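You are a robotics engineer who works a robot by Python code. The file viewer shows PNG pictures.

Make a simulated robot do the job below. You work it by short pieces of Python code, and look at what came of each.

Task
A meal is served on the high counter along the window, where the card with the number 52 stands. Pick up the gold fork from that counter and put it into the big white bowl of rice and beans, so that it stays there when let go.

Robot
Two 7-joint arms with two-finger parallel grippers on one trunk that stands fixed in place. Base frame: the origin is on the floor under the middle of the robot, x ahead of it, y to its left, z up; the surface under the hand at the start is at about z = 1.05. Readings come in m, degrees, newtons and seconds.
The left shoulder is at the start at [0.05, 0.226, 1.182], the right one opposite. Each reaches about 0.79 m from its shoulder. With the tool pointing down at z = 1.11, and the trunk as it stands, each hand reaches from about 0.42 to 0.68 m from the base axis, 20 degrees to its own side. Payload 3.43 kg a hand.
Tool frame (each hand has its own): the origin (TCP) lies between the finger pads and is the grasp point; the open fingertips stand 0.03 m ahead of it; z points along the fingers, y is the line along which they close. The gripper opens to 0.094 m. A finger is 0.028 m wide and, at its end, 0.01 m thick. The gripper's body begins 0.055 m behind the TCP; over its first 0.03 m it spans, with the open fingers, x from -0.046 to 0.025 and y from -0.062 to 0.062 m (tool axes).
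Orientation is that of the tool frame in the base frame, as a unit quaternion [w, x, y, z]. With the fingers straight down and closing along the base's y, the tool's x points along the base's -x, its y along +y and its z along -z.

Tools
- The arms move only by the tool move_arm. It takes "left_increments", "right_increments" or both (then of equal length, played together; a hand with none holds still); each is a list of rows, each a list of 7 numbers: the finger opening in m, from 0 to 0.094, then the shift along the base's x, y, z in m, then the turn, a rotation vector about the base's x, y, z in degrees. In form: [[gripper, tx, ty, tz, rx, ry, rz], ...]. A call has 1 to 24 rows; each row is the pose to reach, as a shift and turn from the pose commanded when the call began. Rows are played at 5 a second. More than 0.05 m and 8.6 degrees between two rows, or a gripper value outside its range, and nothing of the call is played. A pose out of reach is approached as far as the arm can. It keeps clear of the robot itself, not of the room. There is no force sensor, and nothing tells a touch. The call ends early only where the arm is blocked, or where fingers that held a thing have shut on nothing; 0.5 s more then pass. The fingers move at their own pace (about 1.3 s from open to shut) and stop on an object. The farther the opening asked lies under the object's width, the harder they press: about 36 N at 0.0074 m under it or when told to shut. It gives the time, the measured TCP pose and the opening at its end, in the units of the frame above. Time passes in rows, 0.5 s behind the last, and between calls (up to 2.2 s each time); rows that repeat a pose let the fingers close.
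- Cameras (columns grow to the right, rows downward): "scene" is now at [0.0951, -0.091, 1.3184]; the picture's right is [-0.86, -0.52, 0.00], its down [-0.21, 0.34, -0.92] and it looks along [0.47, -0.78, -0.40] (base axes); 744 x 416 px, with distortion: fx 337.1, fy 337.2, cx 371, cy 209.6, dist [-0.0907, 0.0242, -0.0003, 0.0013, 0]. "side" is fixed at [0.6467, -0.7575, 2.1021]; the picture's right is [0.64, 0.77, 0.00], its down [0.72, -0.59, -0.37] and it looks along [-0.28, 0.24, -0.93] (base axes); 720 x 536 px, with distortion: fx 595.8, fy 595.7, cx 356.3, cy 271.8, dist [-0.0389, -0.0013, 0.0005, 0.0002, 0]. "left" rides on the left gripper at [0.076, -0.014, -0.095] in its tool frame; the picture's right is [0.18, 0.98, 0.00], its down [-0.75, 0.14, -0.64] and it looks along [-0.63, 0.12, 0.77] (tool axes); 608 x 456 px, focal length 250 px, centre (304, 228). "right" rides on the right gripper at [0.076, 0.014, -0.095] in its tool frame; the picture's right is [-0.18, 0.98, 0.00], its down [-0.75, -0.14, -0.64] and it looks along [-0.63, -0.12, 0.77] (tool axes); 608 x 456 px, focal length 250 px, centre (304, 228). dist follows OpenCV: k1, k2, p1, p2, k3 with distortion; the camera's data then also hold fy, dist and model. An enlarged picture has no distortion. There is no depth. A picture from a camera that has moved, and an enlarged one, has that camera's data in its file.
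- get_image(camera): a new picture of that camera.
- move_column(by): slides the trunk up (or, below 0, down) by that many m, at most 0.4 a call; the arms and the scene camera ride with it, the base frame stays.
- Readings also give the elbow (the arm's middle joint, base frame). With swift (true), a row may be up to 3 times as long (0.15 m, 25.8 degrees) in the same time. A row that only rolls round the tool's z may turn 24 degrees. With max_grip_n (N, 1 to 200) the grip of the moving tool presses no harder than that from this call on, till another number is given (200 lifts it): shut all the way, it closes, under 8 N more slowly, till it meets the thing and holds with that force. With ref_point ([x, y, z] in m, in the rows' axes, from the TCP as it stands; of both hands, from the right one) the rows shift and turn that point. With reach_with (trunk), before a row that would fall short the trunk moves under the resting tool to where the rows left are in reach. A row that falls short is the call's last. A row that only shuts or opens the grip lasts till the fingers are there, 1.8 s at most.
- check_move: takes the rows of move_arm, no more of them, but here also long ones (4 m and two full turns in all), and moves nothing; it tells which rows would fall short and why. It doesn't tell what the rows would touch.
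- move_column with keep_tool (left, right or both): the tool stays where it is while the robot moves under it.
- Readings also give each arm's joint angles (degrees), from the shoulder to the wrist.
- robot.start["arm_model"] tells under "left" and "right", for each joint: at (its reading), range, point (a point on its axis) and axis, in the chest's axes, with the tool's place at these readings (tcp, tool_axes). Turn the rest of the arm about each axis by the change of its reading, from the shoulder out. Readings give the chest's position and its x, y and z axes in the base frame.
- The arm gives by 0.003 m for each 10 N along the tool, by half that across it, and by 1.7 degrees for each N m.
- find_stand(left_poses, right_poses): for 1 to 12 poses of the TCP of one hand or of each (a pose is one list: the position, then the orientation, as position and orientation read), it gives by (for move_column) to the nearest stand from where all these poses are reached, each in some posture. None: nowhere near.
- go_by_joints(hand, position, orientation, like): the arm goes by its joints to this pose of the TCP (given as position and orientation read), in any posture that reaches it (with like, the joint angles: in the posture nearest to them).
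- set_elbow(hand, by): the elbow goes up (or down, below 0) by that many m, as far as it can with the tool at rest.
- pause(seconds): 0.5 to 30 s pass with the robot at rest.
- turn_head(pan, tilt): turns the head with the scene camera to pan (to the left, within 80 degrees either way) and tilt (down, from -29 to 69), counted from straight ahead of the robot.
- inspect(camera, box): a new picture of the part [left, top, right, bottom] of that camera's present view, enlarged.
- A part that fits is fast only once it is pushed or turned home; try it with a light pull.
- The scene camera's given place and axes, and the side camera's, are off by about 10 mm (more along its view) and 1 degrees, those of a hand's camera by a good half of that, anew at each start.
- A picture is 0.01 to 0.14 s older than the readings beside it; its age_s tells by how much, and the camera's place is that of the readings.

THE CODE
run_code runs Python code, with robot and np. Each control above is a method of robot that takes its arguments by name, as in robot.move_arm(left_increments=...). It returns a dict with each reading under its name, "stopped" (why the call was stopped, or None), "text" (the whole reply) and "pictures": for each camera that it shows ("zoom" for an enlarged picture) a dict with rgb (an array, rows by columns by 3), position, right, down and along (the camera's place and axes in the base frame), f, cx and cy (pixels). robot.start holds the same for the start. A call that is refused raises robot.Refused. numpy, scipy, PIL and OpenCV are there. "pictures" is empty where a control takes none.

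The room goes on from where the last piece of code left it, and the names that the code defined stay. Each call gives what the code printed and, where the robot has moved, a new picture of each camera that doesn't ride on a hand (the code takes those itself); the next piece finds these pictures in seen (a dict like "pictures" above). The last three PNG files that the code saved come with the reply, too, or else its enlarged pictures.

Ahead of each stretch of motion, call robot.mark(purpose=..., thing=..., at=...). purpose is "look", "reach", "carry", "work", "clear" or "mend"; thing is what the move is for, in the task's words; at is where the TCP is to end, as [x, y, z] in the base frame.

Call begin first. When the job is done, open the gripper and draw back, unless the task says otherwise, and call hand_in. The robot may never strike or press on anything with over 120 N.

Request:
begin()

```text
The code runs in /workdir/runs/start0.
time: 0.0
left_position: [0.34, -0.0675, 1.3213]
left_orientation: [0.001, 0.0, 1.0, 0.0]
left_width: 0.0938
left_joint angles: [129.0, -3.4, -74.6, 64.3, -57.1, 115.2, -99.2]
left_elbow: [0.2835, 0.188, 1.3771]
right_position: [0.2679, -0.3122, 1.3856]
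right_orientation: [0.0, -0.001, 1.0, 0.0]
right_width: 0.0943
right_joint angles: [10.5, 144.7, 24.6, 88.3, -29.1, 115.2, -159.2]
right_elbow: [0.0205, -0.3931, 1.4349]
trunk travel left (down, up): [-0.21, 0.057]
chest position: [-0.0007, 0.0006, 1.1825]
chest axes: [[1.0, 0.0, 0.0], [0.0, 1.0, 0.0], [0.0, 0.0, 1.0]]
head pan, tilt: [-58.8, 23.6]
at 0 s; pictures: scene, side
```

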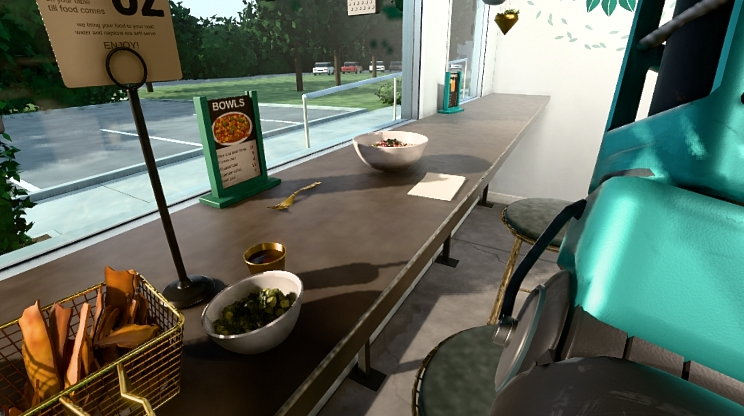

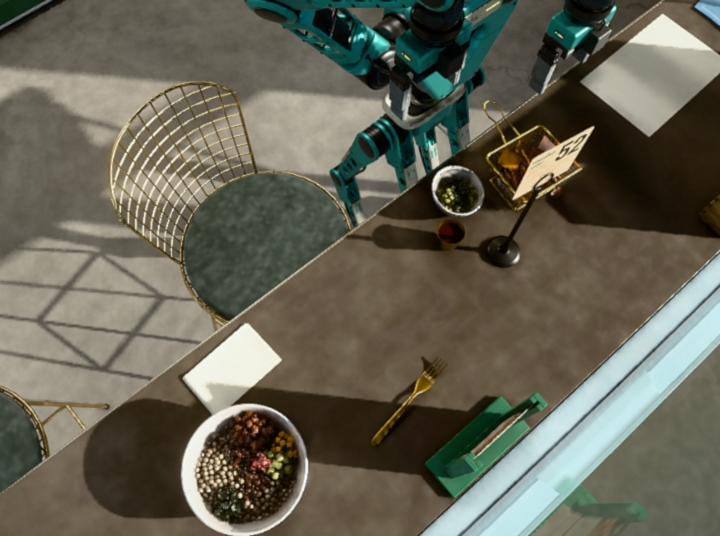

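```python
import json
print(robot.start.keys())
print(robot.start['text'])
for k,p in robot.start['pictures'].items():
    print(k,{a:b for a,b in p.items() if a!='rgb'})
print(robot.start['arm_model'])
z1=robot.inspect(camera='side',box=[350,340,470,460])
z2=robot.inspect(camera='scene',box=[250,165,340,225])
z3=robot.inspect(camera='side',box=[170,390,320,536])
for z in (z1,z2,z3):
    print(z['text']); print({a:(b if a!='rgb' else b.shape) for a,b in z['pictures']['zoom'].items()})
```

```text
dict_keys(['stopped', 'text', 'time', 'left_position', 'left_orientation', 'left_width', 'left_joint angles', 'left_elbow', 'right_position', 'right_orientation', 'right_width', 'right_joint angles', 'right_elbow', 'trunk travel left (down, up)', 'chest position', 'chest axes', 'head pan, tilt', 'pictures', 'arm_model'])
time: 0.0
left_position: [0.34, -0.0675, 1.3213]
left_orientation: [0.001, 0.0, 1.0, 0.0]
left_width: 0.0938
left_joint angles: [129.0, -3.4, -74.6, 64.3, -57.1, 115.2, -99.2]
left_elbow: [0.2835, 0.188, 1.3771]
right_position: [0.2679, -0.3122, 1.3856]
right_orientation: [0.0, -0.001, 1.0, 0.0]
right_width: 0.0943
right_joint angles: [10.5, 144.7, 24.6, 88.3, -29.1, 115.2, -159.2]
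right_elbow: [0.0205, -0.3931, 1.4349]
trunk travel left (down, up): [-0.21, 0.057]
chest position: [-0.0007, 0.0006, 1.1825]
chest axes: [[1.0, 0.0, 0.0], [0.0, 1.0, 0.0], [0.0, 0.0, 1.0]]
head pan, tilt: [-58.8, 23.6]
scene {'position': array([ 0.0951, -0.091 ,  1.3184]), 'right': array([-0.8557, -0.5175,  0.    ]), 'down': array([-0.2069,  0.3421, -0.9166]), 'along': array([ 0.4744, -0.7843, -0.3998]), 'f': 337.1, 'cx': 371.0, 'cy': 209.6, 'fy': 337.2, 'dist': array([-0.0907,  0.0242, -0.0003,  0.0013,  0.    ]), 'model': 'radial', 'age_s': 0.019}
right {'position': array([ 0.1909, -0.2982,  1.4803]), 'right': array([1.833e-01, 9.831e-01, 5.000e-04]), 'down': array([ 0.7531, -0.1407,  0.6428]), 'along': array([ 0.6319, -0.1174, -0.7661]), 'f': 250.4, 'cx': 304.0, 'cy': 228.0, 'age_s': 0.019}
left {'position': array([ 0.2638, -0.0826,  1.4165]), 'right': array([-1.843e-01,  9.829e-01, -5.000e-04]), 'down': array([0.7541, 0.1417, 0.6412]), 'along': array([ 0.6303,  0.1178, -0.7673]), 'f': 250.4, 'cx': 304.0, 'cy': 228.0, 'age_s': 0.035}
side {'position': array([ 0.6467, -0.7575,  2.1021]), 'right': array([0.6378, 0.7702, 0.    ]), 'down': array([ 0.7157, -0.5927, -0.3695]), 'along': array([-0.2846,  0.2357, -0.9292]), 'f': 595.8, 'cx': 356.3, 'cy': 271.8, 'fy': 595.7, 'dist': array([-0.0389, -0.0013,  0.0005,  0.0002,  0.    ]), 'model': 'radial', 'age_s': 0.05}
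{'left': {'at': [128.96, -3.43, -74.59, 64.32, -57.09, 115.16, -99.23], 'range': [[-66.0, 170.0], [-23.0, 147.0], [-147.0, 147.0], [2.0, 144.0], [-164.0, 164.0], [-115.0, 115.0], [-172.0, 172.0]], 'point': [[0.05, 0.1612, 0.0], [0.05, 0.2256, 0.0], [0.1207, 0.2202, 0.0572], [0.2816, 0.1882, 0.1941], [0.3111, 0.1114, 0.2439], [0.3402, -0.0671, 0.329], [0.3402, -0.0672, 0.274]], 'axis': [[0.0, -1.0, 0.0], [-0.6287, 0.0, 0.7776], [-0.7762, 0.0598, -0.6276], [0.5938, -0.2652, -0.7597], [-0.1454, 0.8932, -0.4255], [0.987, 0.1607, 0.0001], [-0.0002, 0.0003, 1.0]], 'slides': [False, False, False, False, False, False, False], 'tcp': [0.3402, -0.0672, 0.139], 'tool_axes': [[-1.0, -0.0003, -0.0002], [-0.0003, 1.0, -0.0003], [0.0002, -0.0003, -1.0]]}, 'right': {'at': [10.52, 144.71, 24.59, 88.33, -29.11, 115.16, -159.18], 'range': [[-66.0, 170.0], [-23.0, 147.0], [-147.0, 147.0], [2.0, 144.0], [-164.0, 164.0], [-115.0, 115.0], [-172.0, 172.0]], 'point': [[0.05, -0.1612, 0.0], [0.05, -0.2256, 0.0], [0.0364, -0.2783, 0.0731], [0.0217, -0.3943, 0.2519], [0.0978, -0.3757, 0.3077], [0.2668, -0.3112, 0.3928], [0.2669, -0.3112, 0.3378]], 'axis': [[0.0, -1.0, 0.0], [-0.9832, 0.0, -0.1825], [-0.149, -0.5777, 0.8026], [-0.505, 0.7422, 0.4405], [0.8455, 0.3227, 0.4255], [-0.3567, 0.9342, 0.0004], [0.0002, 0.0005, -1.0]], 'slides': [False, False, False, False, False, False, False], 'tcp': [0.2669, -0.3111, 0.2028], 'tool_axes': [[-1.0, -0.0014, -0.0002], [-0.0014, 1.0, 0.0005], [0.0002, 0.0005, -1.0]]}}
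4.47 times; it has an f, cx and cy of its own
{'position': array([ 0.6467, -0.7575,  2.1021]), 'right': array([0.6378, 0.7702, 0.    ]), 'down': array([ 0.7157, -0.5927, -0.3695]), 'along': array([-0.2846,  0.2357, -0.9292]), 'f': 2662.0, 'cx': 118.9, 'cy': -305.1, 'age_s': 0.05, 'rgb': (540, 720, 3)}
6.85 times; it has an f, cx and cy of its own
{'position': array([ 0.0951, -0.091 ,  1.3184]), 'right': array([-0.8557, -0.5175,  0.    ]), 'down': array([-0.2069,  0.3421, -0.9166]), 'along': array([ 0.4744, -0.7843, -0.3998]), 'f': 2310.1, 'cx': 898.8, 'cy': 309.8, 'age_s': 0.019, 'rgb': (417, 744, 3)}
3.63 times; it has an f, cx and cy of its own
{'position': array([ 0.6467, -0.7575,  2.1021]), 'right': array([0.6378, 0.7702, 0.    ]), 'down': array([ 0.7157, -0.5927, -0.3695]), 'along': array([-0.2846,  0.2357, -0.9292]), 'f': 2161.7, 'cx': 767.9, 'cy': -429.8, 'age_s': 0.05, 'rgb': (540, 720, 3)}
at 0 s; pictures: 002_zoom.png, 003_zoom.png, 004_zoom.png
```

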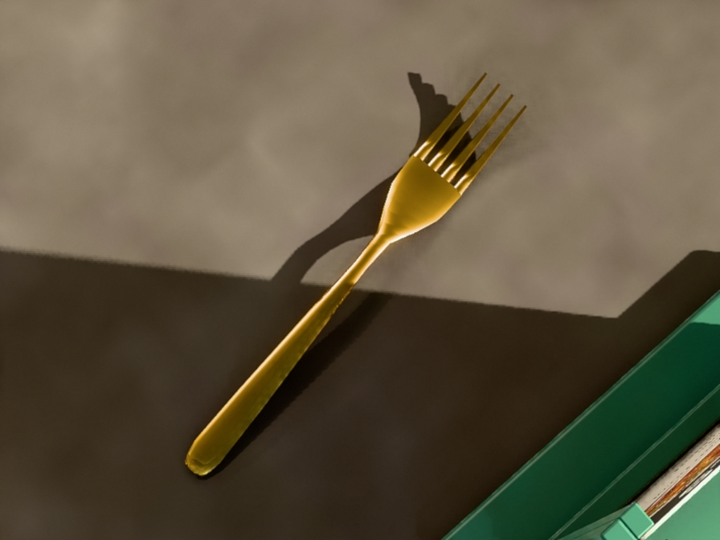

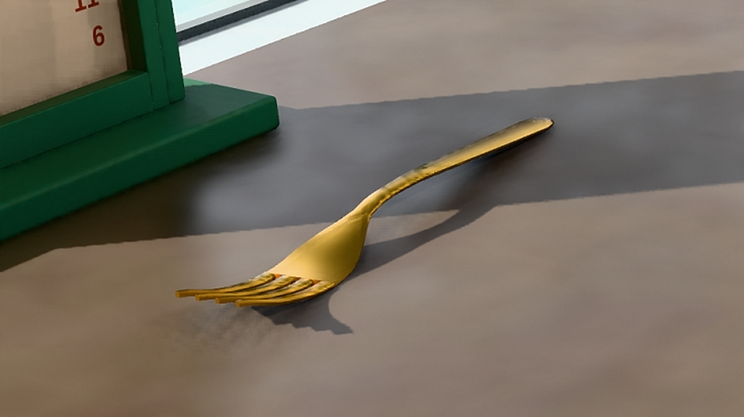

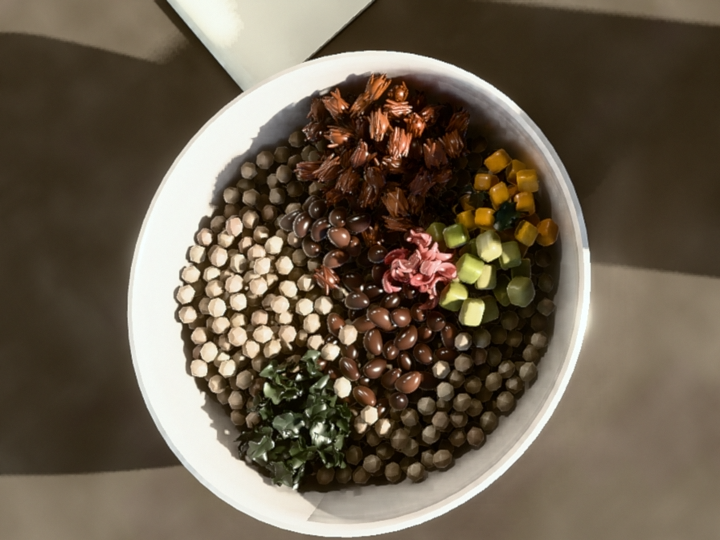

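```python
import cv2
from PIL import Image
from scipy.spatial.transform import Rotation as R
def ray(p,u,v):
    if 'dist' in p:
        K=np.array([[p['f'],0,p['cx']],[0,p.get('fy',p['f']),p['cy']],[0,0,1]])
        x,y=cv2.undistortPoints(np.array([[[u,v]]],float),K,np.array(p['dist']))[0,0]
    else:
        x=(u-p['cx'])/p['f'];y=(v-p['cy'])/p['f']
    d=x*p['right']+y*p['down']+p['along']
    return np.array(p['position']),d/np.linalg.norm(d)
def onz(p,u,v,z):
    o,d=ray(p,u,v);return o+d*(z-o[2])/d[2]
def tri(*rs):
    A=np.zeros((3,3));b=np.zeros(3)
    for o,d in rs:
        M=np.eye(3)-np.outer(d,d);A+=M;b+=M@o
    x=np.linalg.solve(A,b)
    return x,[np.linalg.norm(np.cross(x-o,d)) for o,d in rs]
def proj(p,X):
    d=np.array(X)-p['position'];x=d@p['right']/(d@p['along']);y=d@p['down']/(d@p['along'])
    if 'dist' in p:
        k1,k2,p1,p2,k3=p['dist'];r2=x*x+y*y;s=1+k1*r2+k2*r2*r2
        x,y=x*s+2*p1*x*y+p2*(r2+2*x*x),y*s+p1*(r2+2*y*y)+2*p2*x*y
    return np.array([p['f']*x+p['cx'],p.get('fy',p['f'])*y+p['cy']])
np.set_printoptions(precision=4,suppress=True)
Z1=z1['pictures']['zoom'];Z2=z2['pictures']['zoom'];Z3=z3['pictures']['zoom']
for n,a,b in [('end',(197,472),(552,122)),('neck',(383,238),(362,213)),('tine1',(526,106),(177,292)),('tine4',(486,73),(238,303))]:
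    print(n,tri(ray(Z1,*a),ray(Z2,*b)),onz(Z1,*a,1.055),onz(Z2,*b,1.055))
z4=robot.inspect(camera='scene',box=[340,115,475,210]);Z4=z4['pictures']['zoom']
Image.fromarray(Z4['rgb']).save('a.png')
Image.fromarray(robot.start['pictures']['right']['rgb']).save('r.png')
Image.fromarray(robot.start['pictures']['left']['rgb']).save('l.png')
```

```text
end (array([ 0.5882, -0.6729,  1.0602]), [np.float64(0.0016403330451920542), np.float64(0.001640333045192006)]) [ 0.5892 -0.6714  1.055 ] [ 0.5969 -0.6857  1.055 ]
neck (array([ 0.5687, -0.5611,  1.0677]), [np.float64(0.0006970208649572133), np.float64(0.0006970208649572162)]) [ 0.5682 -0.5582  1.055 ] [ 0.5921 -0.5854  1.055 ]
tine1 (array([ 0.5656, -0.4847,  1.0706]), [np.float64(0.0015681254973294596), np.float64(0.001568125497329192)]) [ 0.5654 -0.4794  1.055 ] [ 0.5937 -0.5103  1.055 ]
tine4 (array([ 0.5458, -0.4879,  1.0706]), [np.float64(0.001616925077988058), np.float64(0.0016169250779879808)]) [ 0.5454 -0.4826  1.055 ] [ 0.5725 -0.5137  1.055 ]
at 0 s; pictures: a.png, r.png, l.png
```

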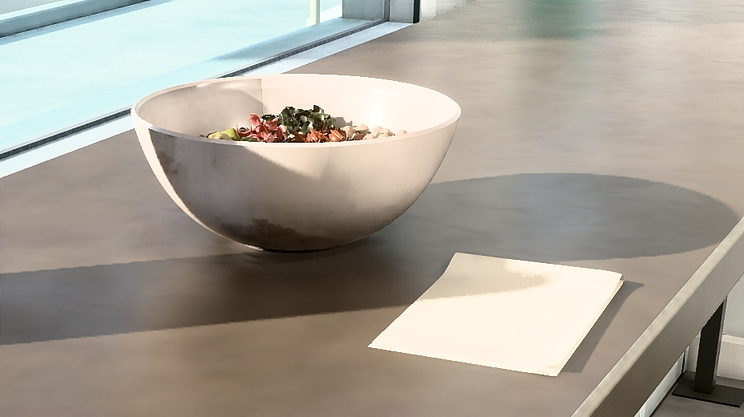

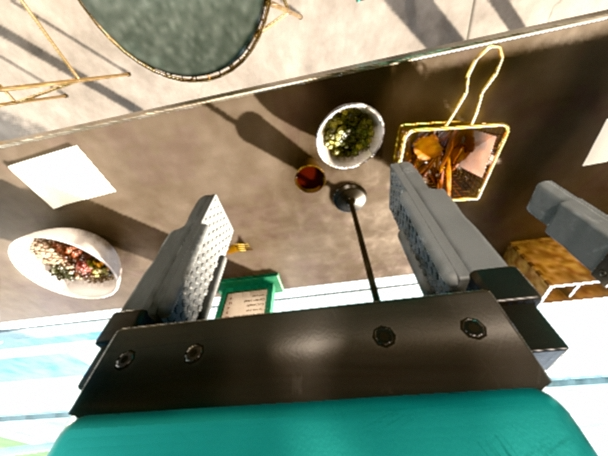

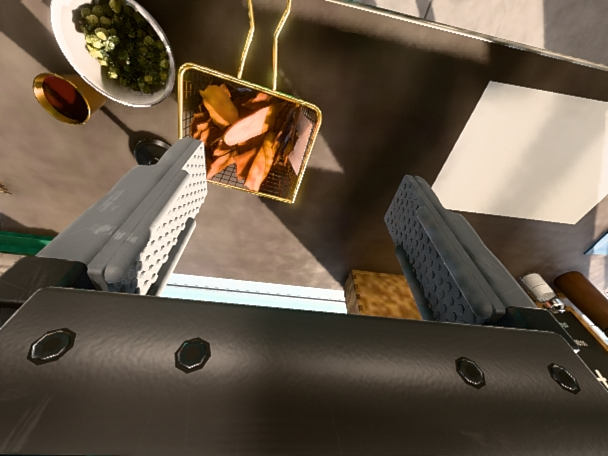

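```python
from scipy.optimize import least_squares
S=robot.start['pictures']['side'];C=robot.start['pictures']['scene'];RH=robot.start['pictures']['right']
pa=[(128,310),(150,208),(243,94),(370,51),(480,76),(565,175),(590,280),(560,415),(480,494),(340,537),(230,505),(160,425)]
pb=[(132,110),(180,85),(300,74),(400,81),(461,108),(420,134),(300,146),(200,141),(150,127)]
def res(q):
    r=[]
    for p,pts in ((Z3,pa),(Z4,pb)):
        th=np.linspace(0,2*np.pi,1500)
        P=np.array([proj(p,[q[0]+q[3]*np.cos(t),q[1]+q[3]*np.sin(t),q[2]]) for t in th])
        for a in pts: r.append(np.min(np.linalg.norm(P-a,axis=1)))
    return r
s=least_squares(res,[0.48,-0.9,1.13,0.1],diff_step=1e-3);print(s.x,s.fun)
print('napkin',tri(ray(S,247,323),ray(C,450,201)),tri(ray(S,281,359),ray(C,407,195)),tri(ray(S,182,378),ray(C,465,177)))
print('napkin+RH',tri(ray(S,247,323),ray(C,450,201),ray(RH,77,145)),tri(ray(S,281,359),ray(C,407,195),ray(RH,116,191)))
for n,a in [('menu base',(425,463)),('menu base',(501,396)),('menu base',(454,497))]:print(n,onz(S,*a,1.065))
print('menu top',tri(ray(S,540,400),ray(C,199,97)),tri(ray(S,470,462),ray(C,253,91)))
print('card base',tri(ray(S,503,251),ray(C,188,289)))
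print('card ring',tri(ray(S,544,183),ray(C,127,68)))
print('card corners',tri(ray(S,513,199),ray(C,182,79)))
for z in (1.35,1.4,1.45,1.5): print(z,onz(S,594,126,z),onz(S,531,160,z),onz(S,513,199,z))
print('small bowl',onz(S,457,190,1.11),'cup',onz(S,451,232,1.09))
print('edge',onz(S,0,492,1.05),onz(S,350,232,1.05),onz(S,660,3,1.05))
print('window',onz(S,420,535,1.05),onz(S,719,252,1.05))
z5=robot.inspect(camera='side',box=[380,0,680,280])
z6=robot.inspect(camera='side',box=[400,370,580,520])
```

```text
[ 0.4937 -0.8533  1.141   0.0977] [2.024  1.5397 1.0225 0.8158 1.3685 5.3902 3.7136 4.0848 1.2631 1.434
 0.5575 2.089  4.1695 1.5546 2.7586 3.2596 5.2677 3.6082 0.1467 3.5078
 3.2367]
napkin (array([ 0.2814, -0.7101,  1.0646]), [np.float64(0.002052680046752043), np.float64(0.0020526800467520396)]) (array([ 0.3731, -0.7022,  1.0617]), [np.float64(0.0021518223216514826), np.float64(0.0021518223216515395)]) (array([ 0.2942, -0.8564,  1.0729]), [np.float64(0.0031532244840150377), np.float64(0.0031532244840150286)])
napkin+RH (array([ 0.2819, -0.7093,  1.0639]), [np.float64(0.002970811689830195), np.float64(0.0013378661511277588), np.float64(0.0019671740158837096)]) (array([ 0.3743, -0.7022,  1.0627]), [np.float64(0.0029584545099494157), np.float64(0.0018742691661855044), np.float64(0.002104257656315183)])
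menu base [ 0.6664 -0.6251  1.065 ]
menu base [ 0.6679 -0.449   1.065 ]
menu base [ 0.7367 -0.6244  1.065 ]
menu top (array([ 0.7022, -0.4724,  1.2682]), [np.float64(0.0010925178631279644), np.float64(0.0010925178631282456)]) (array([ 0.7008, -0.6031,  1.2686]), [np.float64(0.0008242258975836587), np.float64(0.0008242258975836175)])
card base (array([ 0.4713, -0.2561,  1.063 ]), [np.float64(0.005448748087494439), np.float64(0.005448748087494431)])
card ring (array([ 0.4763, -0.2549,  1.3228]), [np.float64(0.0037615185970771344), np.float64(0.0037615185970771912)])
card corners (array([ 0.4623, -0.3021,  1.3093]), [np.float64(0.003457698083683644), np.float64(0.0034576980836838337)])
1.35 [ 0.4629 -0.1363  1.35  ] [ 0.4439 -0.2548  1.35  ] [ 0.473  -0.3221  1.35  ]
1.4 [ 0.4752 -0.1776  1.4   ] [ 0.4574 -0.2883  1.4   ] [ 0.4846 -0.3511  1.4   ]
1.45 [ 0.4874 -0.2189  1.45  ] [ 0.4709 -0.3217  1.45  ] [ 0.4961 -0.38    1.45  ]
1.5 [ 0.4996 -0.2602  1.5   ] [ 0.4844 -0.3551  1.5   ] [ 0.5077 -0.409   1.5   ]
small bowl [ 0.336  -0.2518  1.11  ] cup [ 0.3882 -0.3122  1.09  ]
edge [ 0.2488 -1.2084  1.05  ] [ 0.2522 -0.4467  1.05  ] [0.255  0.5021 1.05  ]
window [ 0.7455 -0.7048  1.05  ] [0.7445 0.0823 1.05  ]
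at 0 s; pictures: 006_zoom.png, 007_zoom.png
```

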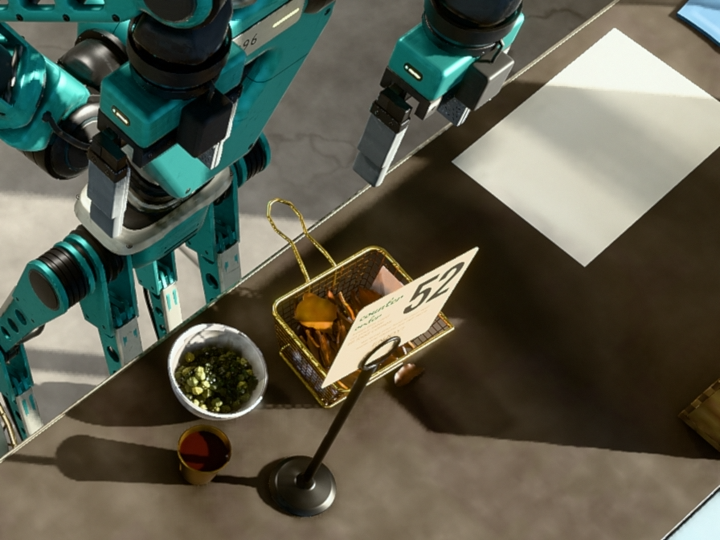

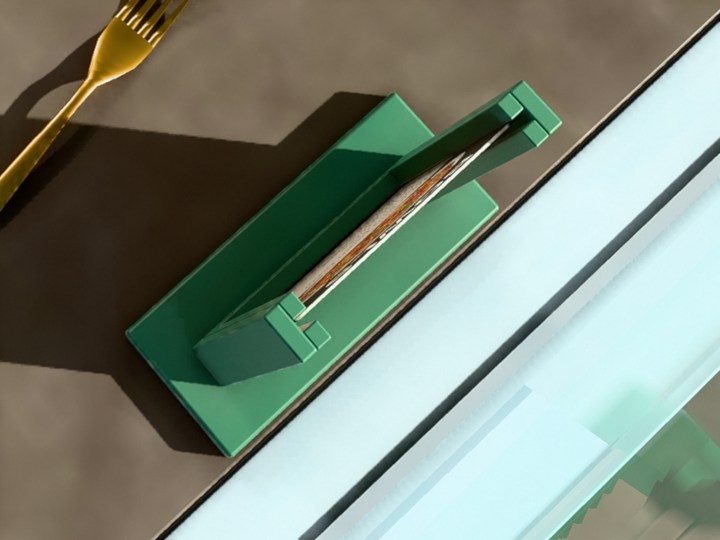

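```python
AM=robot.start['arm_model']['right']
q0=np.array(AM['at']);PT=np.array(AM['point']);AX=np.array(AM['axis']);AX/=np.linalg.norm(AX,axis=1)[:,None]
RG=np.array(AM['range']);CH=np.array(robot.start['chest position'])
def fk(q,ch=None):
    ch=CH if ch is None else ch
    Rm=np.eye(3);t=np.zeros(3);pts=[]
    for i in range(7):
        pts.append(Rm@PT[i]+t+ch)
        Ri=R.from_rotvec(AX[i]*np.radians(q[i]-q0[i])).as_matrix()
        t=t+Rm@(PT[i]-Ri@PT[i]);Rm=Rm@Ri
    return Rm@np.array(AM['tcp'])+t+ch,Rm@np.array(AM['tool_axes']).T,np.array(pts)
for e in (2,10,15,20,25,30,40):
    q=q0.copy();q[3]=e;p=fk(q)[2];print(e,np.linalg.norm(p[5]-p[1]))
def quat(M):
    x,y,z,w=R.from_matrix(M).as_quat();return [float(w),float(x),float(y),float(z)]
def mat(q): return R.from_quat([q[1],q[2],q[3],q[0]]).as_matrix()
def forkframe(yaw,pitch=0,roll=0):
    # x: tines->handle, z: up
    return R.from_euler('ZYX',[yaw,-pitch,roll],degrees=True).as_matrix()
def toolinfork(alpha,side):
    a=np.radians(alpha);z=np.array([np.sin(a),0,-np.cos(a)]);x=side*np.array([np.cos(a),0,np.sin(a)])
    return np.c_[x,np.cross(z,x),z]
P0=np.array(robot.start['right_position']);R0=mat(robot.start['right_orientation'])
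def row(g,p,M,Pc,Rc): return [float(g),*map(float,np.array(p)-Pc),*map(float,R.from_matrix(M@Rc.T).as_rotvec(degrees=True))]
for side in (1,-1):
  for al in (20,25,30):
    Rg=forkframe(-80)@toolinfork(al,side);G=np.array([0.573,-0.587,1.068]);Pg=G-0.018*Rg[:,2]
    Fb=forkframe(-140,10,52);Rb=Fb@toolinfork(al,side)
    B=np.array([0.494,-0.853,1.14])-0.03*np.array([0.578,-0.816,0])+0.04*Fb[:,0]*[1,1,0];Pb=B-0.018*Rb[:,2]
    sh=np.array([0.05,-0.226,1.182])
    print(side,al,Pg,Pb,Rb[:,2],np.linalg.norm(Pg-0.19*Rg[:,2]-sh),np.linalg.norm(Pb-0.19*Rb[:,2]-sh))
    print(robot.check_move(right_increments=[row(0.04,Pg-0.07*Rg[:,2],Rg,P0,R0),row(0.04,Pg,Rg,P0,R0),row(0.04,Pg+[-0.04,0.02,0.12],Rg,P0,R0),row(0.04,Pb+[-0.02,0.02,0.06],Rb,P0,R0),row(0.04,Pb,Rb,P0,R0)])['text'])
```

```text
2 0.5984344247907006
10 0.5990379751319649
15 0.5979331598011778
20 0.5956904529168325
25 0.5923141270975899
30 0.5878106147392423
40 0.575458482065742
1 20 [ 0.5719 -0.5809  1.0849] [ 0.4439 -0.8386  1.1492] [ 0.141  -0.8483 -0.5104] 0.593330855180144 0.5853812472641254
right hand would fall short: row 1, 2, 3, 4, 5 (row 1: joint 6, 7 at its end (1 is at the shoulder); short by 0.39 m and 87.0 degrees; another posture of the arm reaches the last pose; with reach_with the robot looks for a place from which the rows are in reach)
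1 25 [ 0.5717 -0.5795  1.0843] [ 0.4453 -0.8381  1.1486] [ 0.066  -0.8769 -0.4761] 0.5819447641272255 0.5900622924410491
right hand would fall short: row 1, 2, 3, 4, 5 (row 1: joint 6, 7 at its end (1 is at the shoulder); short by 0.387 m and 88.0 degrees; another posture of the arm reaches the last pose; with reach_with the robot looks for a place from which the rows are in reach)
1 30 [ 0.5714 -0.5781  1.0836] [ 0.4467 -0.8377  1.1479] [-0.0095 -0.8988 -0.4383] 0.571141158850793 0.5962927591051396
right hand would fall short: row 1, 2, 3, 4, 5 (row 1: joint 6, 7 at its end (1 is at the shoulder); short by 0.385 m and 89.0 degrees; another posture of the arm reaches the last pose; with reach_with the robot looks for a place from which the rows are in reach)
-1 20 [ 0.5719 -0.5809  1.0849] [ 0.4439 -0.8386  1.1492] [ 0.141  -0.8483 -0.5104] 0.593330855180144 0.5853812472641254
every row is in reach
-1 25 [ 0.5717 -0.5795  1.0843] [ 0.4453 -0.8381  1.1486] [ 0.066  -0.8769 -0.4761] 0.5819447641272255 0.5900622924410491
every row is in reach
-1 30 [ 0.5714 -0.5781  1.0836] [ 0.4467 -0.8377  1.1479] [-0.0095 -0.8988 -0.4383] 0.571141158850793 0.5962927591051396
every row is in reach
at 0 s; pictures: scene, side
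```

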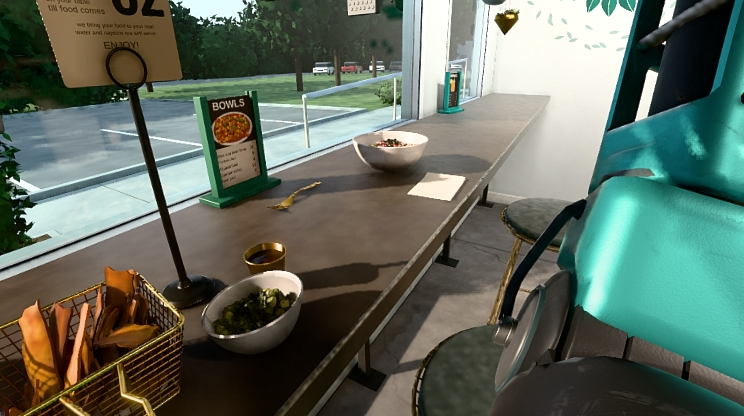

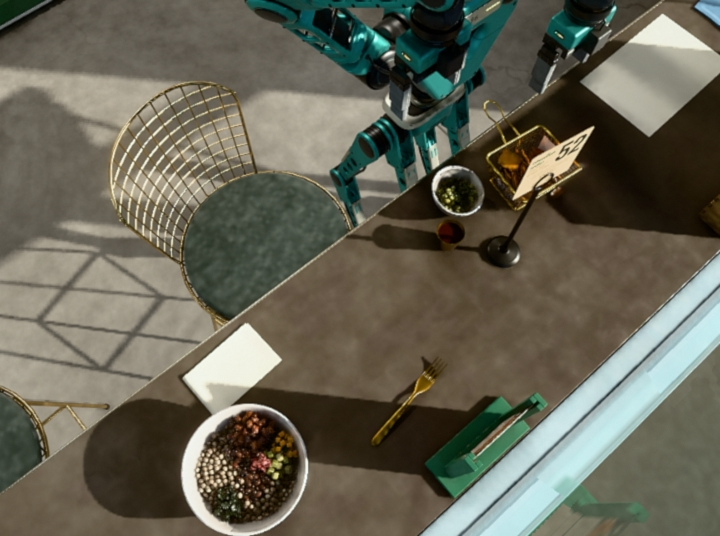

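```python
from scipy.spatial.transform import Slerp
def ik(p,M,q):
    q=q.copy()
    def r(x):
        a,b,_=fk(x);return np.r_[(a-p)*1000,R.from_matrix(b@M.T).as_rotvec(degrees=True)*3,(x-q)*0.03]
    return least_squares(r,np.clip(q,RG[:,0]+.01,RG[:,1]-.01),bounds=(RG[:,0],RG[:,1])).x
def bez(ps,t):
    ps=[np.array(p,float) for p in ps]
    while len(ps)>1: ps=[a*(1-t)+b*t for a,b in zip(ps,ps[1:])]
    return ps[0]
def ease(t): return t*t*(3-2*t)
def slerp(A,B,t): return R.from_rotvec(R.from_matrix(B@A.T).as_rotvec()*t).as_matrix()@A
Rg=forkframe(-80,0,3)@toolinfork(22,-1);G=np.array([0.573,-0.585,1.068]);Pg=G-0.02*Rg[:,2]
Ppre=Pg-0.08*Rg[:,2]+[0,-0.01,0]
print(Rg[:,2],Pg,Ppre)
N=18;rows=[];q=q0.copy()
card=np.array([[0.462,-0.302,z] for z in np.linspace(1.31,1.43,7)])
for i in range(1,N+1):
    t=ease(i/N);p=bez([P0,[0.36,-0.57,1.34],Ppre],t);M=slerp(R0,Rg,t)
    rows.append(row(0.094+(0.04-0.094)*t,p,M,P0,R0))
    q=ik(p,M,q);_,_,J=fk(q)
    arm=np.r_[np.linspace(J[3],J[5],20),np.linspace(J[5],p,10),[p+M@[0.076,0.014,-0.095]]]
    print(i,p,q.round(0),J[3],np.linalg.norm(arm[:,None]-card[None],axis=2).min().round(3))
print(robot.check_move(right_increments=rows)['text'])
```

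```text
[ 0.1128 -0.3605 -0.9259] [ 0.5707 -0.5778  1.0865] [ 0.5617 -0.559   1.1606]
1 [ 0.2696 -0.3168  1.3848] [  10.  145.   24.   88.  -30.  115. -160.] [ 0.0219 -0.3942  1.4342] 0.193
2 [ 0.2743 -0.3296  1.3823] [  10.  144.   22.   87.  -32.  115. -160.] [ 0.0226 -0.3978  1.4318] 0.19
3 [ 0.2821 -0.3489  1.3781] [  10.  143.   20.   86.  -35.  114. -160.] [ 0.0242 -0.4029  1.4284] 0.186
4 [ 0.2929 -0.373   1.372 ] [  10.  142.   18.   85.  -38.  113. -159.] [ 0.0273 -0.4084  1.4245] 0.183
5 [ 0.3065 -0.3999  1.3636] [   9.  141.   15.   83.  -42.  111. -159.] [ 0.0326 -0.4138  1.4208] 0.184
6 [ 0.323  -0.4278  1.353 ] [   7.  140.   13.   81.  -45.  108. -157.] [ 0.0407 -0.4185  1.4175] 0.187
7 [ 0.3422 -0.4551  1.3398] [   4.  139.   10.   78.  -48.  104. -155.] [ 0.052  -0.4222  1.4145] 0.193
8 [ 0.3638 -0.4805  1.3243] [   1.  138.    8.   75.  -50.  100. -152.] [ 0.0667 -0.4248  1.4117] 0.198
9 [ 0.3874 -0.5028  1.3065] [  -4.  138.    7.   72.  -52.   95. -148.] [ 0.0849 -0.4259  1.4085] 0.186
10 [ 0.4125 -0.5214  1.287 ] [  -9.  138.    7.   69.  -53.   91. -144.] [ 0.1062 -0.4255  1.4045] 0.172
11 [ 0.4385 -0.536   1.2661] [ -16.  139.    6.   66.  -53.   86. -138.] [ 0.1303 -0.4232  1.399 ] 0.162
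12 [ 0.4645 -0.5466  1.2446] [ -22.  140.    7.   62.  -53.   83. -133.] [ 0.1563 -0.419   1.3914] 0.155
13 [ 0.4895 -0.5536  1.2235] [ -29.  141.    8.   57.  -52.   79. -128.] [ 0.1828 -0.4131  1.3813] 0.154
14 [ 0.5125 -0.5575  1.2037] [ -36.  143.    8.   52.  -50.   77. -124.] [ 0.2082 -0.406   1.3688] 0.162
15 [ 0.5324 -0.5591  1.1864] [ -42.  145.    9.   47.  -49.   76. -120.] [ 0.2308 -0.3986  1.3547] 0.168
16 [ 0.548  -0.5594  1.1727] [ -47.  146.   10.   43.  -48.   76. -118.] [ 0.2489 -0.3918  1.3407] 0.158
17 [ 0.5581 -0.5591  1.1638] [ -51.  147.   11.   39.  -47.   76. -116.] [ 0.2608 -0.3872  1.3297] 0.151
18 [ 0.5617 -0.559   1.1606] [ -52.  147.   13.   38.  -48.   76. -116.] [ 0.2646 -0.3868  1.3246] 0.149
every row is in reach
at 0 s; pictures: scene, side
```

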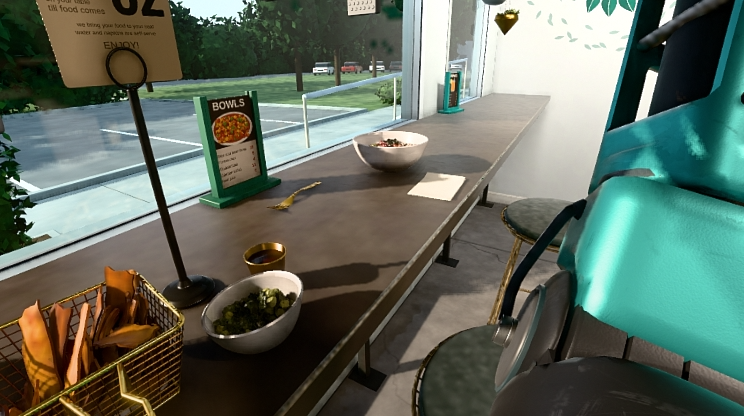

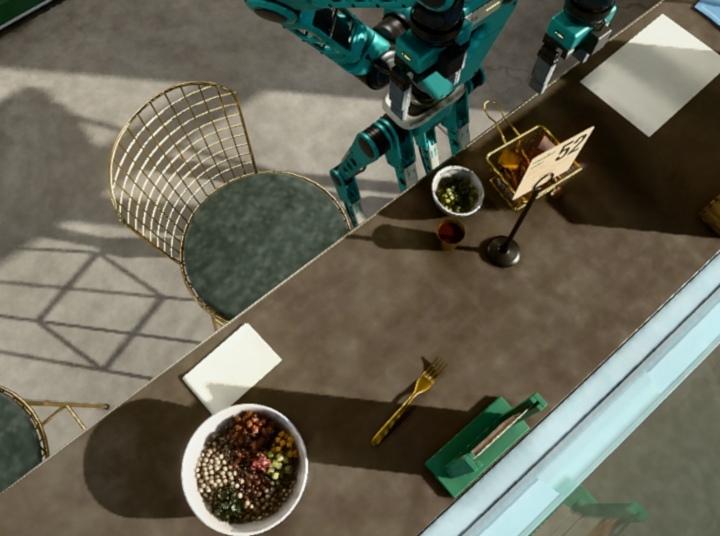

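```python
Z5=z5['pictures']['zoom'];Z6=z6['pictures']['zoom']
def zoom(cam,box,name=None):
    p=robot.inspect(camera=cam,box=box)['pictures']['zoom']
    if name: Image.fromarray(p['rgb']).save(name)
    return p
A_nap=zoom('right',[0,130,160,250],'a.png')
A_menu=zoom('right',[190,225,320,325],'b.png')
A_bowl=zoom('right',[0,210,140,315])
C_menu=zoom('scene',[150,80,330,220],'c.png')
S_nap=zoom('side',[160,310,300,420])
A_fl=zoom('right',[150,180,270,270]);A_fr=zoom('right',[360,150,480,240])
```

```text
at 0 s; pictures: a.png, b.png, c.png
```

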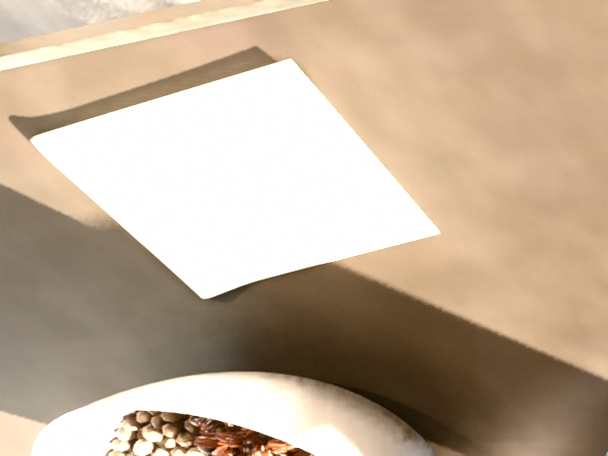

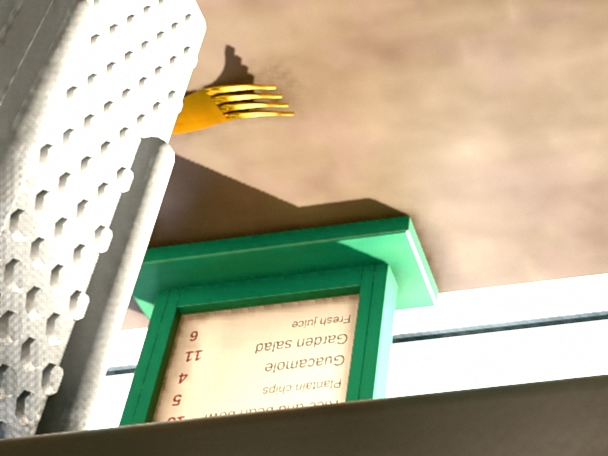

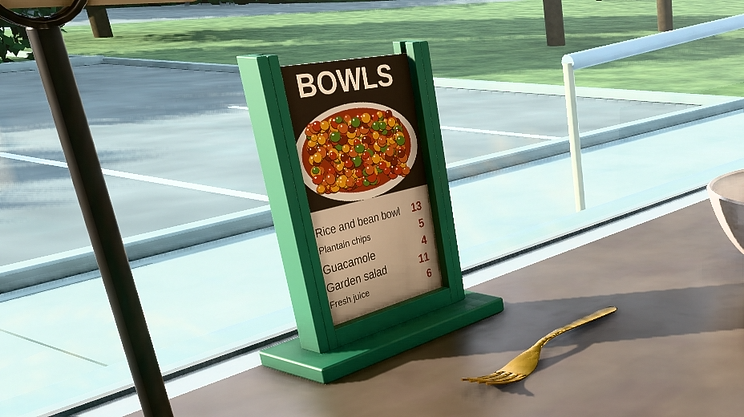

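```python
robot.mark(purpose='reach',thing='gold fork',at=[float(v) for v in Pg])
r1=robot.move_arm(right_increments=rows);print(r1['text'])
Pc=Ppre.copy();Rc=Rg.copy()
B_full=robot.get_image(camera='right')['pictures']['right'];Image.fromarray(B_full['rgb']).save('r.png')
print({a:b for a,b in B_full.items() if a!='rgb'})
```

```text
time: 4.1
left_position: [0.3401, -0.0675, 1.3213]
left_orientation: [0.001, 0.0, 1.0, 0.0]
left_width: 0.0938
left_joint angles: [128.9, -3.4, -74.6, 64.5, -57.1, 115.1, -99.2]
left_elbow: [0.2835, 0.188, 1.3771]
right_position: [0.5612, -0.5554, 1.1611]
right_orientation: [0.163, 0.632, 0.751, -0.101]
right_width: 0.0409
right_joint angles: [-52.5, 144.2, 21.2, 39.1, -56.9, 78.0, -113.3]
right_elbow: [0.2608, -0.3972, 1.3206]
right joints allow a turn about the tool's z of: [280.0, -60.0]
trunk travel left (down, up): [-0.21, 0.057]
chest position: [-0.0004, 0.0004, 1.1831]
chest axes: [[1.0, 0.0, -0.0001], [0.0, 1.0, 0.0], [0.0001, 0.0, 1.0]]
head pan, tilt: [-58.8, 23.6]
{'position': array([ 0.5548, -0.4503,  1.2209]), 'right': array([0.9927, 0.0087, 0.1204]), 'down': array([-0.1009, -0.4881,  0.867 ]), 'along': array([ 0.0664, -0.8728, -0.4836]), 'f': 250.4, 'cx': 304.0, 'cy': 228.0, 'age_s': 0.033}
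at 4 s; pictures: scene, side, r.png
```

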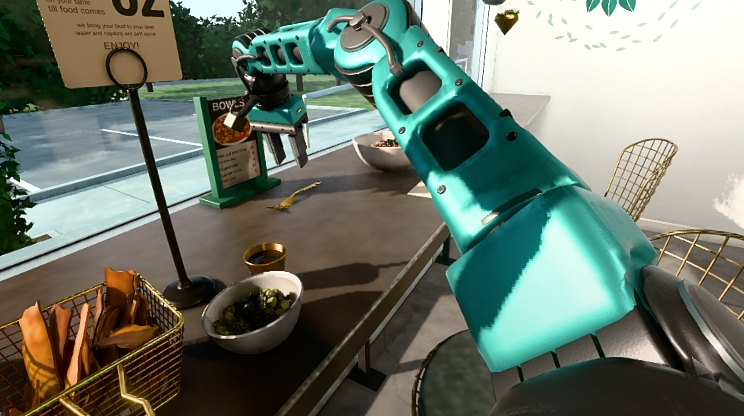

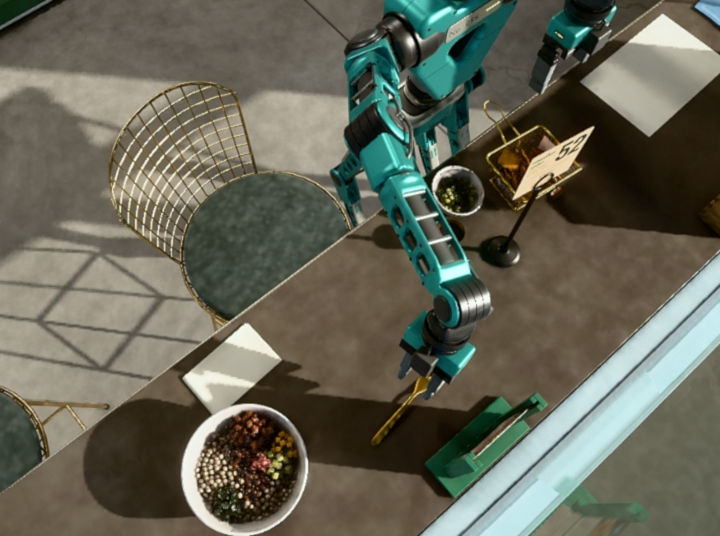

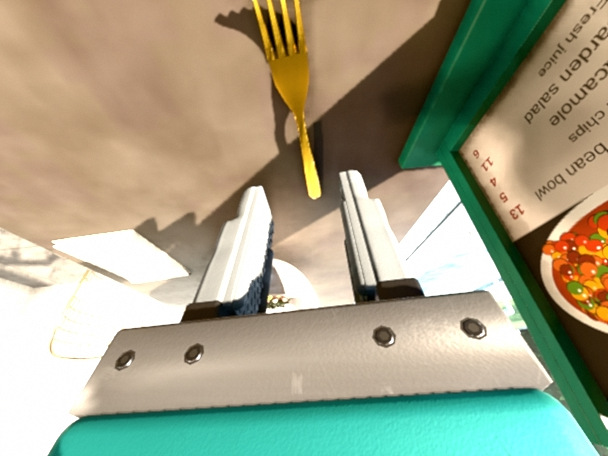

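```python
g=robot.get_image(camera='right');print(g['text'],g.keys());B_full=g['pictures']['right'];print({a:b for a,b in B_full.items() if a!='rgb'})
print(quat(Rg))
B_fork=zoom('right',[180,0,480,225],'a.png')
C_h=zoom('scene',[205,95,345,220],'b.png')
S_h=zoom('side',[350,330,490,450],'c.png')
def toolpose(p):
    # tool pose from hand camera data
    Mc=np.c_[p['right'],p['down'],p['along']]
    M0=np.c_[RH['right'],RH['down'],RH['along']]
    al=np.array([-0.6318,-0.1182,0.766]);rt=np.array([-0.1839,0.9829,0]);dn=np.cross(al,rt)
    Mt=R.from_matrix(Mc@np.c_[rt,dn,al].T).as_matrix()
    return p['position']-Mt@np.array([0.0765,0.0143,-0.095]),Mt
print(toolpose(B_full)[0],quat(toolpose(B_full)[1]),toolpose(RH)[0],quat(toolpose(RH)[1]))
```

```text
taken dict_keys(['stopped', 'text', 'taken', 'pictures'])
{'position': array([ 0.5548, -0.4503,  1.2209]), 'right': array([0.9927, 0.0087, 0.1204]), 'down': array([-0.1009, -0.4881,  0.867 ]), 'along': array([ 0.0664, -0.8728, -0.4836]), 'f': 250.4, 'cx': 304.0, 'cy': 228.0, 'age_s': 0.033}
[0.16263515543842172, 0.6345878071679427, 0.7485017739810463, -0.10292334796599213]
[ 0.5631 -0.5568  1.1603] [0.16144414558958875, 0.632199225521254, 0.7511282385218752, -0.10033093441306858] [ 0.2674 -0.3124  1.3853] [7.0006503967975525e-06, -0.00032446043321920784, 0.9999999161446957, 0.0002497739372378596]
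at 4 s; pictures: a.png, b.png, c.png
```

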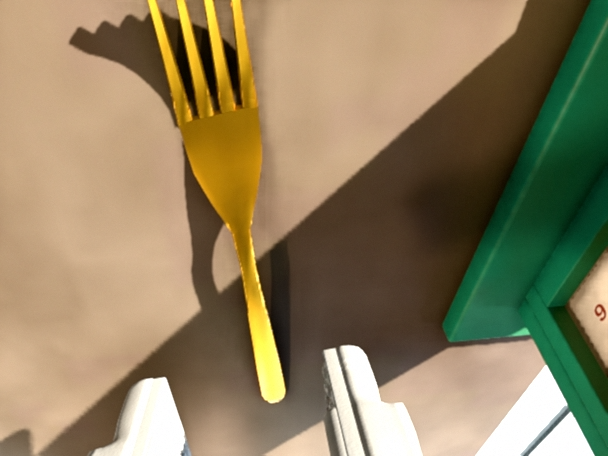

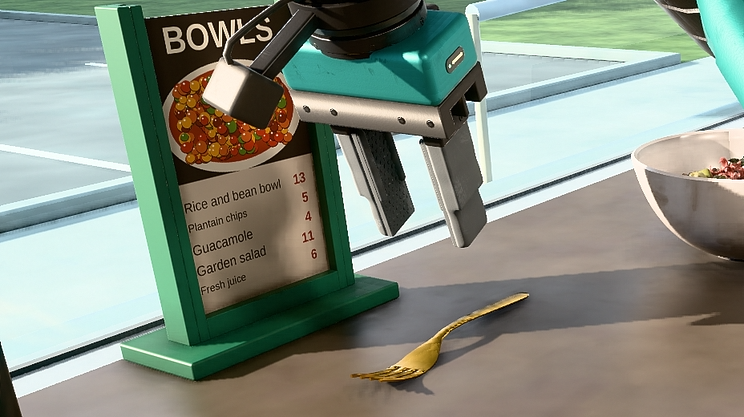

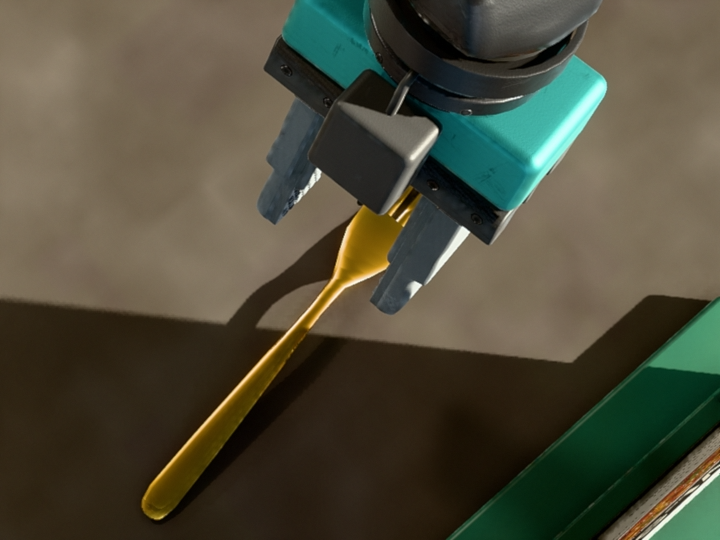

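```python
C_t=zoom('scene',[262,135,322,175],'a.png')
B_t=zoom('right',[230,130,380,240],'b.png')
B_nap=zoom('right',[40,190,210,320],'c.png')
Pm=(np.array(r1['right_position'])+toolpose(B_full)[0]+Pc)/3;Rm=mat(r1['right_orientation'])
for s in (-1,1):
    for x in (0.008,-0.008):
        X=Pm+Rm@[x,s*0.02,0.03];print(s,x,proj(C_t,X),proj(B_t,X),proj(S_h,X))
```

```text
-1 0.008 [458.3728 350.7377] [143.176  237.0383] [302.2474 207.289 ]
-1 -0.008 [497.8993 301.0268] [172.9689 327.9121] [277.6892 234.4052]
1 0.008 [280.8468 319.2539] [426.0729 190.2108] [389.1589 276.1321]
1 -0.008 [322.3362 270.8955] [437.6339 287.1731] [365.1831 304.2685]
at 4 s; pictures: a.png, b.png, c.png
```

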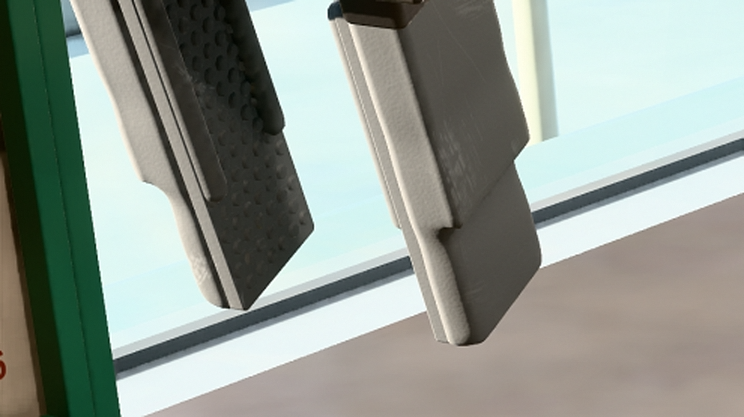

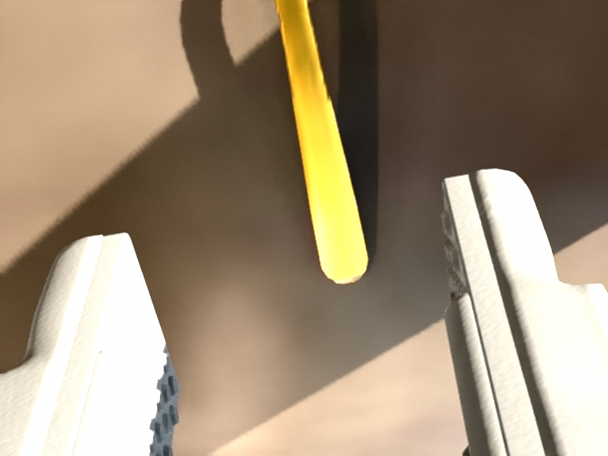

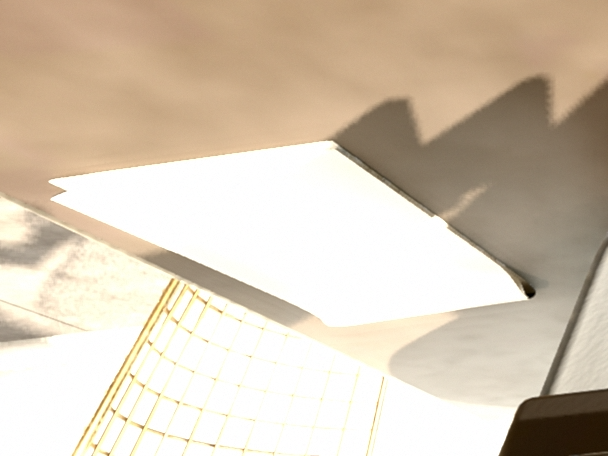

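```python
obs={
'end':[('S',Z1,197,472),('C',Z2,552,122),('H',B_fork,274,402),('S',S_h,152,517),('C',C_h,528,295)],
't1':[('S',Z1,526,106),('C',Z2,177,292),('H',A_menu,294,114)],
't4':[('S',Z1,486,73),('C',Z2,238,303),('H',A_menu,276,88)],
'root_room':[('S',Z1,412,155),('C',Z2,336,283),('H',B_fork,179,124),('H',A_menu,205,90)],
'root_win':[('S',Z1,461,194),('C',Z2,268,273),('H',B_fork,258,107),('H',A_menu,227,120)],
'neck':[('S',Z1,383,238),('C',Z2,362,213),('H',B_fork,241,230)],
'shadow':[('S',Z1,408,72),('C',Z2,353,333),('H',B_fork,69,42),('H',A_menu,227,45)],
'sh2':[('S',Z1,271,279),('H',B_fork,202,310),('C',Z2,497,206)],
'sh3':[('S',Z1,300,283),('H',B_fork,217,294),('C',Z2,462,209)],
'm1':[('S',Z6,126,331),('C',Z2,276,97),('H',B_fork,448,340),('C',C_menu,502,298)],
'm2':[('S',Z6,394,93),('C',C_menu,323,368),('H',A_menu,406,231)],
'm3':[('S',Z6,498,207),('C',C_menu,259,351),('H',A_menu,435,304)],
'n1':[('C',Z4,368,347),('H',A_nap,441,233),('S',S,281,359),('H',B_nap,333,141)],
'n2':[('C',Z4,456,253),('H',A_nap,204,299),('H',B_nap,529,298)],
'n3':[('C',Z4,622,274),('H',A_nap,30,140),('H',B_nap,330,326),('S',S,182,378)],
}
w=0.0404/2
tobs=[([0.0135,w,0.03],[('C',C_t,246,310),('H',B_t,443,179)]),([-0.0135,w,0.03],[('C',C_t,314,227),('S',S_h,370,301)]),
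([0.0135,-w,0.03],[('C',C_t,437,341),('H',B_t,128,233)]),([-0.0135,-w,0.03],[('S',S_h,275,223)])]
def corr(p,d):
    Mc=np.c_[p['right'],p['down'],p['along']];M=Mc@R.from_rotvec(d[3:]).as_matrix()
    q=dict(p);q['position']=p['position']+Mc@d[:3];q['right'],q['down'],q['along']=M.T;return q
names=list(obs);ci={'S':0,'C':1,'H':2}
X0=np.array([tri(*[ray(p,u,v) for _,p,u,v in obs[n]])[0] for n in names])
def resid(x):
    D=x[:18].reshape(3,6);X=x[18:].reshape(-1,3);r=[]
    for n,Xi in zip(names,X):
        for c,p,u,v in obs[n]:
            o,d=ray(corr(p,D[ci[c]]),u,v);r+=list(np.cross(Xi-o,d)/(0.0015 if (p is S or p is A_nap or p is A_menu) else 0.0007))
    for t,ob in tobs:
        Xi=Pt+Rt@t
        for c,p,u,v in ob:
            o,d=ray(corr(p,D[ci[c]]),u,v);r+=list(np.cross(Xi-o,d)/0.0007)
    for k,s in ((0,1),(1,1),(2,0.55)):
        r+=list(D[k,:3]/(s*np.array([0.006,0.006,0.01])))+list(D[k,3:]/(s*0.011))
    return np.array(r)
Pt,Rt=toolpose(B_full)
sol=least_squares(resid,np.r_[np.zeros(18),X0.ravel()],loss='soft_l1',x_scale=0.01)
D=sol.x[:18].reshape(3,6);print(D,np.sqrt(np.mean(sol.fun**2)),np.abs(sol.fun).max())
cov=np.linalg.inv(sol.jac.T@sol.jac);sd=np.sqrt(np.diag(cov))[18:].reshape(-1,3)
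L=dict(zip(names,sol.x[18:].reshape(-1,3)))
for n,s_ in zip(names,sd): print(n,L[n],s_)
cS=lambda p:corr(p,D[0]);cC=lambda p:corr(p,D[1]);cH=lambda p:corr(p,D[2])
tip=(L['t1']+L['t4'])/2;h=L['end']-tip;h[2]=0;print(np.linalg.norm(h),np.degrees(np.arctan2(h[1],h[0])));h/=np.linalg.norm(h);nrm=np.array([-h[1],h[0],0])
for uv in [(302,279),(335,245),(362,213),(378,196),(400,182),(430,169),(470,152),(510,135),(550,122)]:
    o,d=ray(cC(Z2),*uv);X=o+d*((tip-o)@nrm)/(d@nrm);print(uv,round((X-tip)@h,4),X)
def res(q):
    r=[]
    for p,pts in ((cS(Z3),pa),(cC(Z4),pb)):
        for a in pts:
            X=onz(p,*a,q[2]);r.append((np.linalg.norm(X[:2]-q[:2])-q[3])*1000)
    return r
s=least_squares(res,[0.49,-0.85,1.14,0.1]);print(s.x,s.fun);BW=s.x
```

```text
[[-0.0016  0.0014  0.0124 -0.007   0.0001  0.0039]
 [-0.0079  0.0007 -0.0001 -0.0105  0.0118  0.0155]
 [-0.0001 -0.0048  0.0046  0.0039 -0.0016  0.0001]] 0.6340631271994213 3.472281982212916
end [ 0.5894 -0.6778  1.0508] [0.0009 0.0012 0.0011]
t1 [ 0.5693 -0.4896  1.0632] [0.0009 0.0009 0.0009]
t4 [ 0.5496 -0.4927  1.063 ] [0.0009 0.0008 0.001 ]
root_room [ 0.5541 -0.5342  1.052 ] [0.0007 0.0008 0.0009]
root_win [ 0.5775 -0.5304  1.0519] [0.0007 0.0008 0.001 ]
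neck [ 0.5714 -0.5658  1.0593] [0.0007 0.0008 0.0009]
shadow [ 0.5282 -0.5131  1.0506] [0.0008 0.0008 0.001 ]
sh2 [ 0.555  -0.6083  1.0505] [0.0007 0.0008 0.0009]
sh3 [ 0.5626 -0.6006  1.0505] [0.0007 0.0008 0.0009]
m1 [ 0.6682 -0.63    1.0611] [0.0011 0.0013 0.0011]
m2 [ 0.6694 -0.4577  1.0621] [0.0011 0.0011 0.001 ]
m3 [ 0.7395 -0.4573  1.0611] [0.0013 0.0013 0.0012]
n1 [ 0.3764 -0.7084  1.0509] [0.001  0.0012 0.0011]
n2 [ 0.3865 -0.8514  1.0578] [0.001  0.0018 0.0012]
n3 [ 0.2921 -0.8591  1.0578] [0.0012 0.0017 0.0013]
0.18904390429942894 -80.86077973984679
(302, 279) 0.0425 [ 0.5662 -0.5331  1.0513]
(335, 245) 0.0603 [ 0.569  -0.5506  1.0551]
(362, 213) 0.0756 [ 0.5714 -0.5657  1.0596]
(378, 196) 0.0847 [ 0.5729 -0.5748  1.0617]
(400, 182) 0.0972 [ 0.5748 -0.5871  1.0618]
(430, 169) 0.1144 [ 0.5776 -0.6041  1.06  ]
(470, 152) 0.1385 [ 0.5814 -0.6278  1.0574]
(510, 135) 0.164 [ 0.5855 -0.6531  1.0545]
(550, 122) 0.191 [ 0.5897 -0.6797  1.0502]
[ 0.494  -0.8573  1.1302  0.0977] [ 0.4103  0.1451 -0.0212  0.0939  0.5707 -2.0581 -1.3095  1.8727 -0.3834
 -0.5905  0.0032 -1.0884 -0.3635 -1.3415  0.3168  2.624  -1.0914 -1.1833
 -0.5986  3.3731  0.6194]
at 4 s; pictures: none, as the robot has not moved
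```

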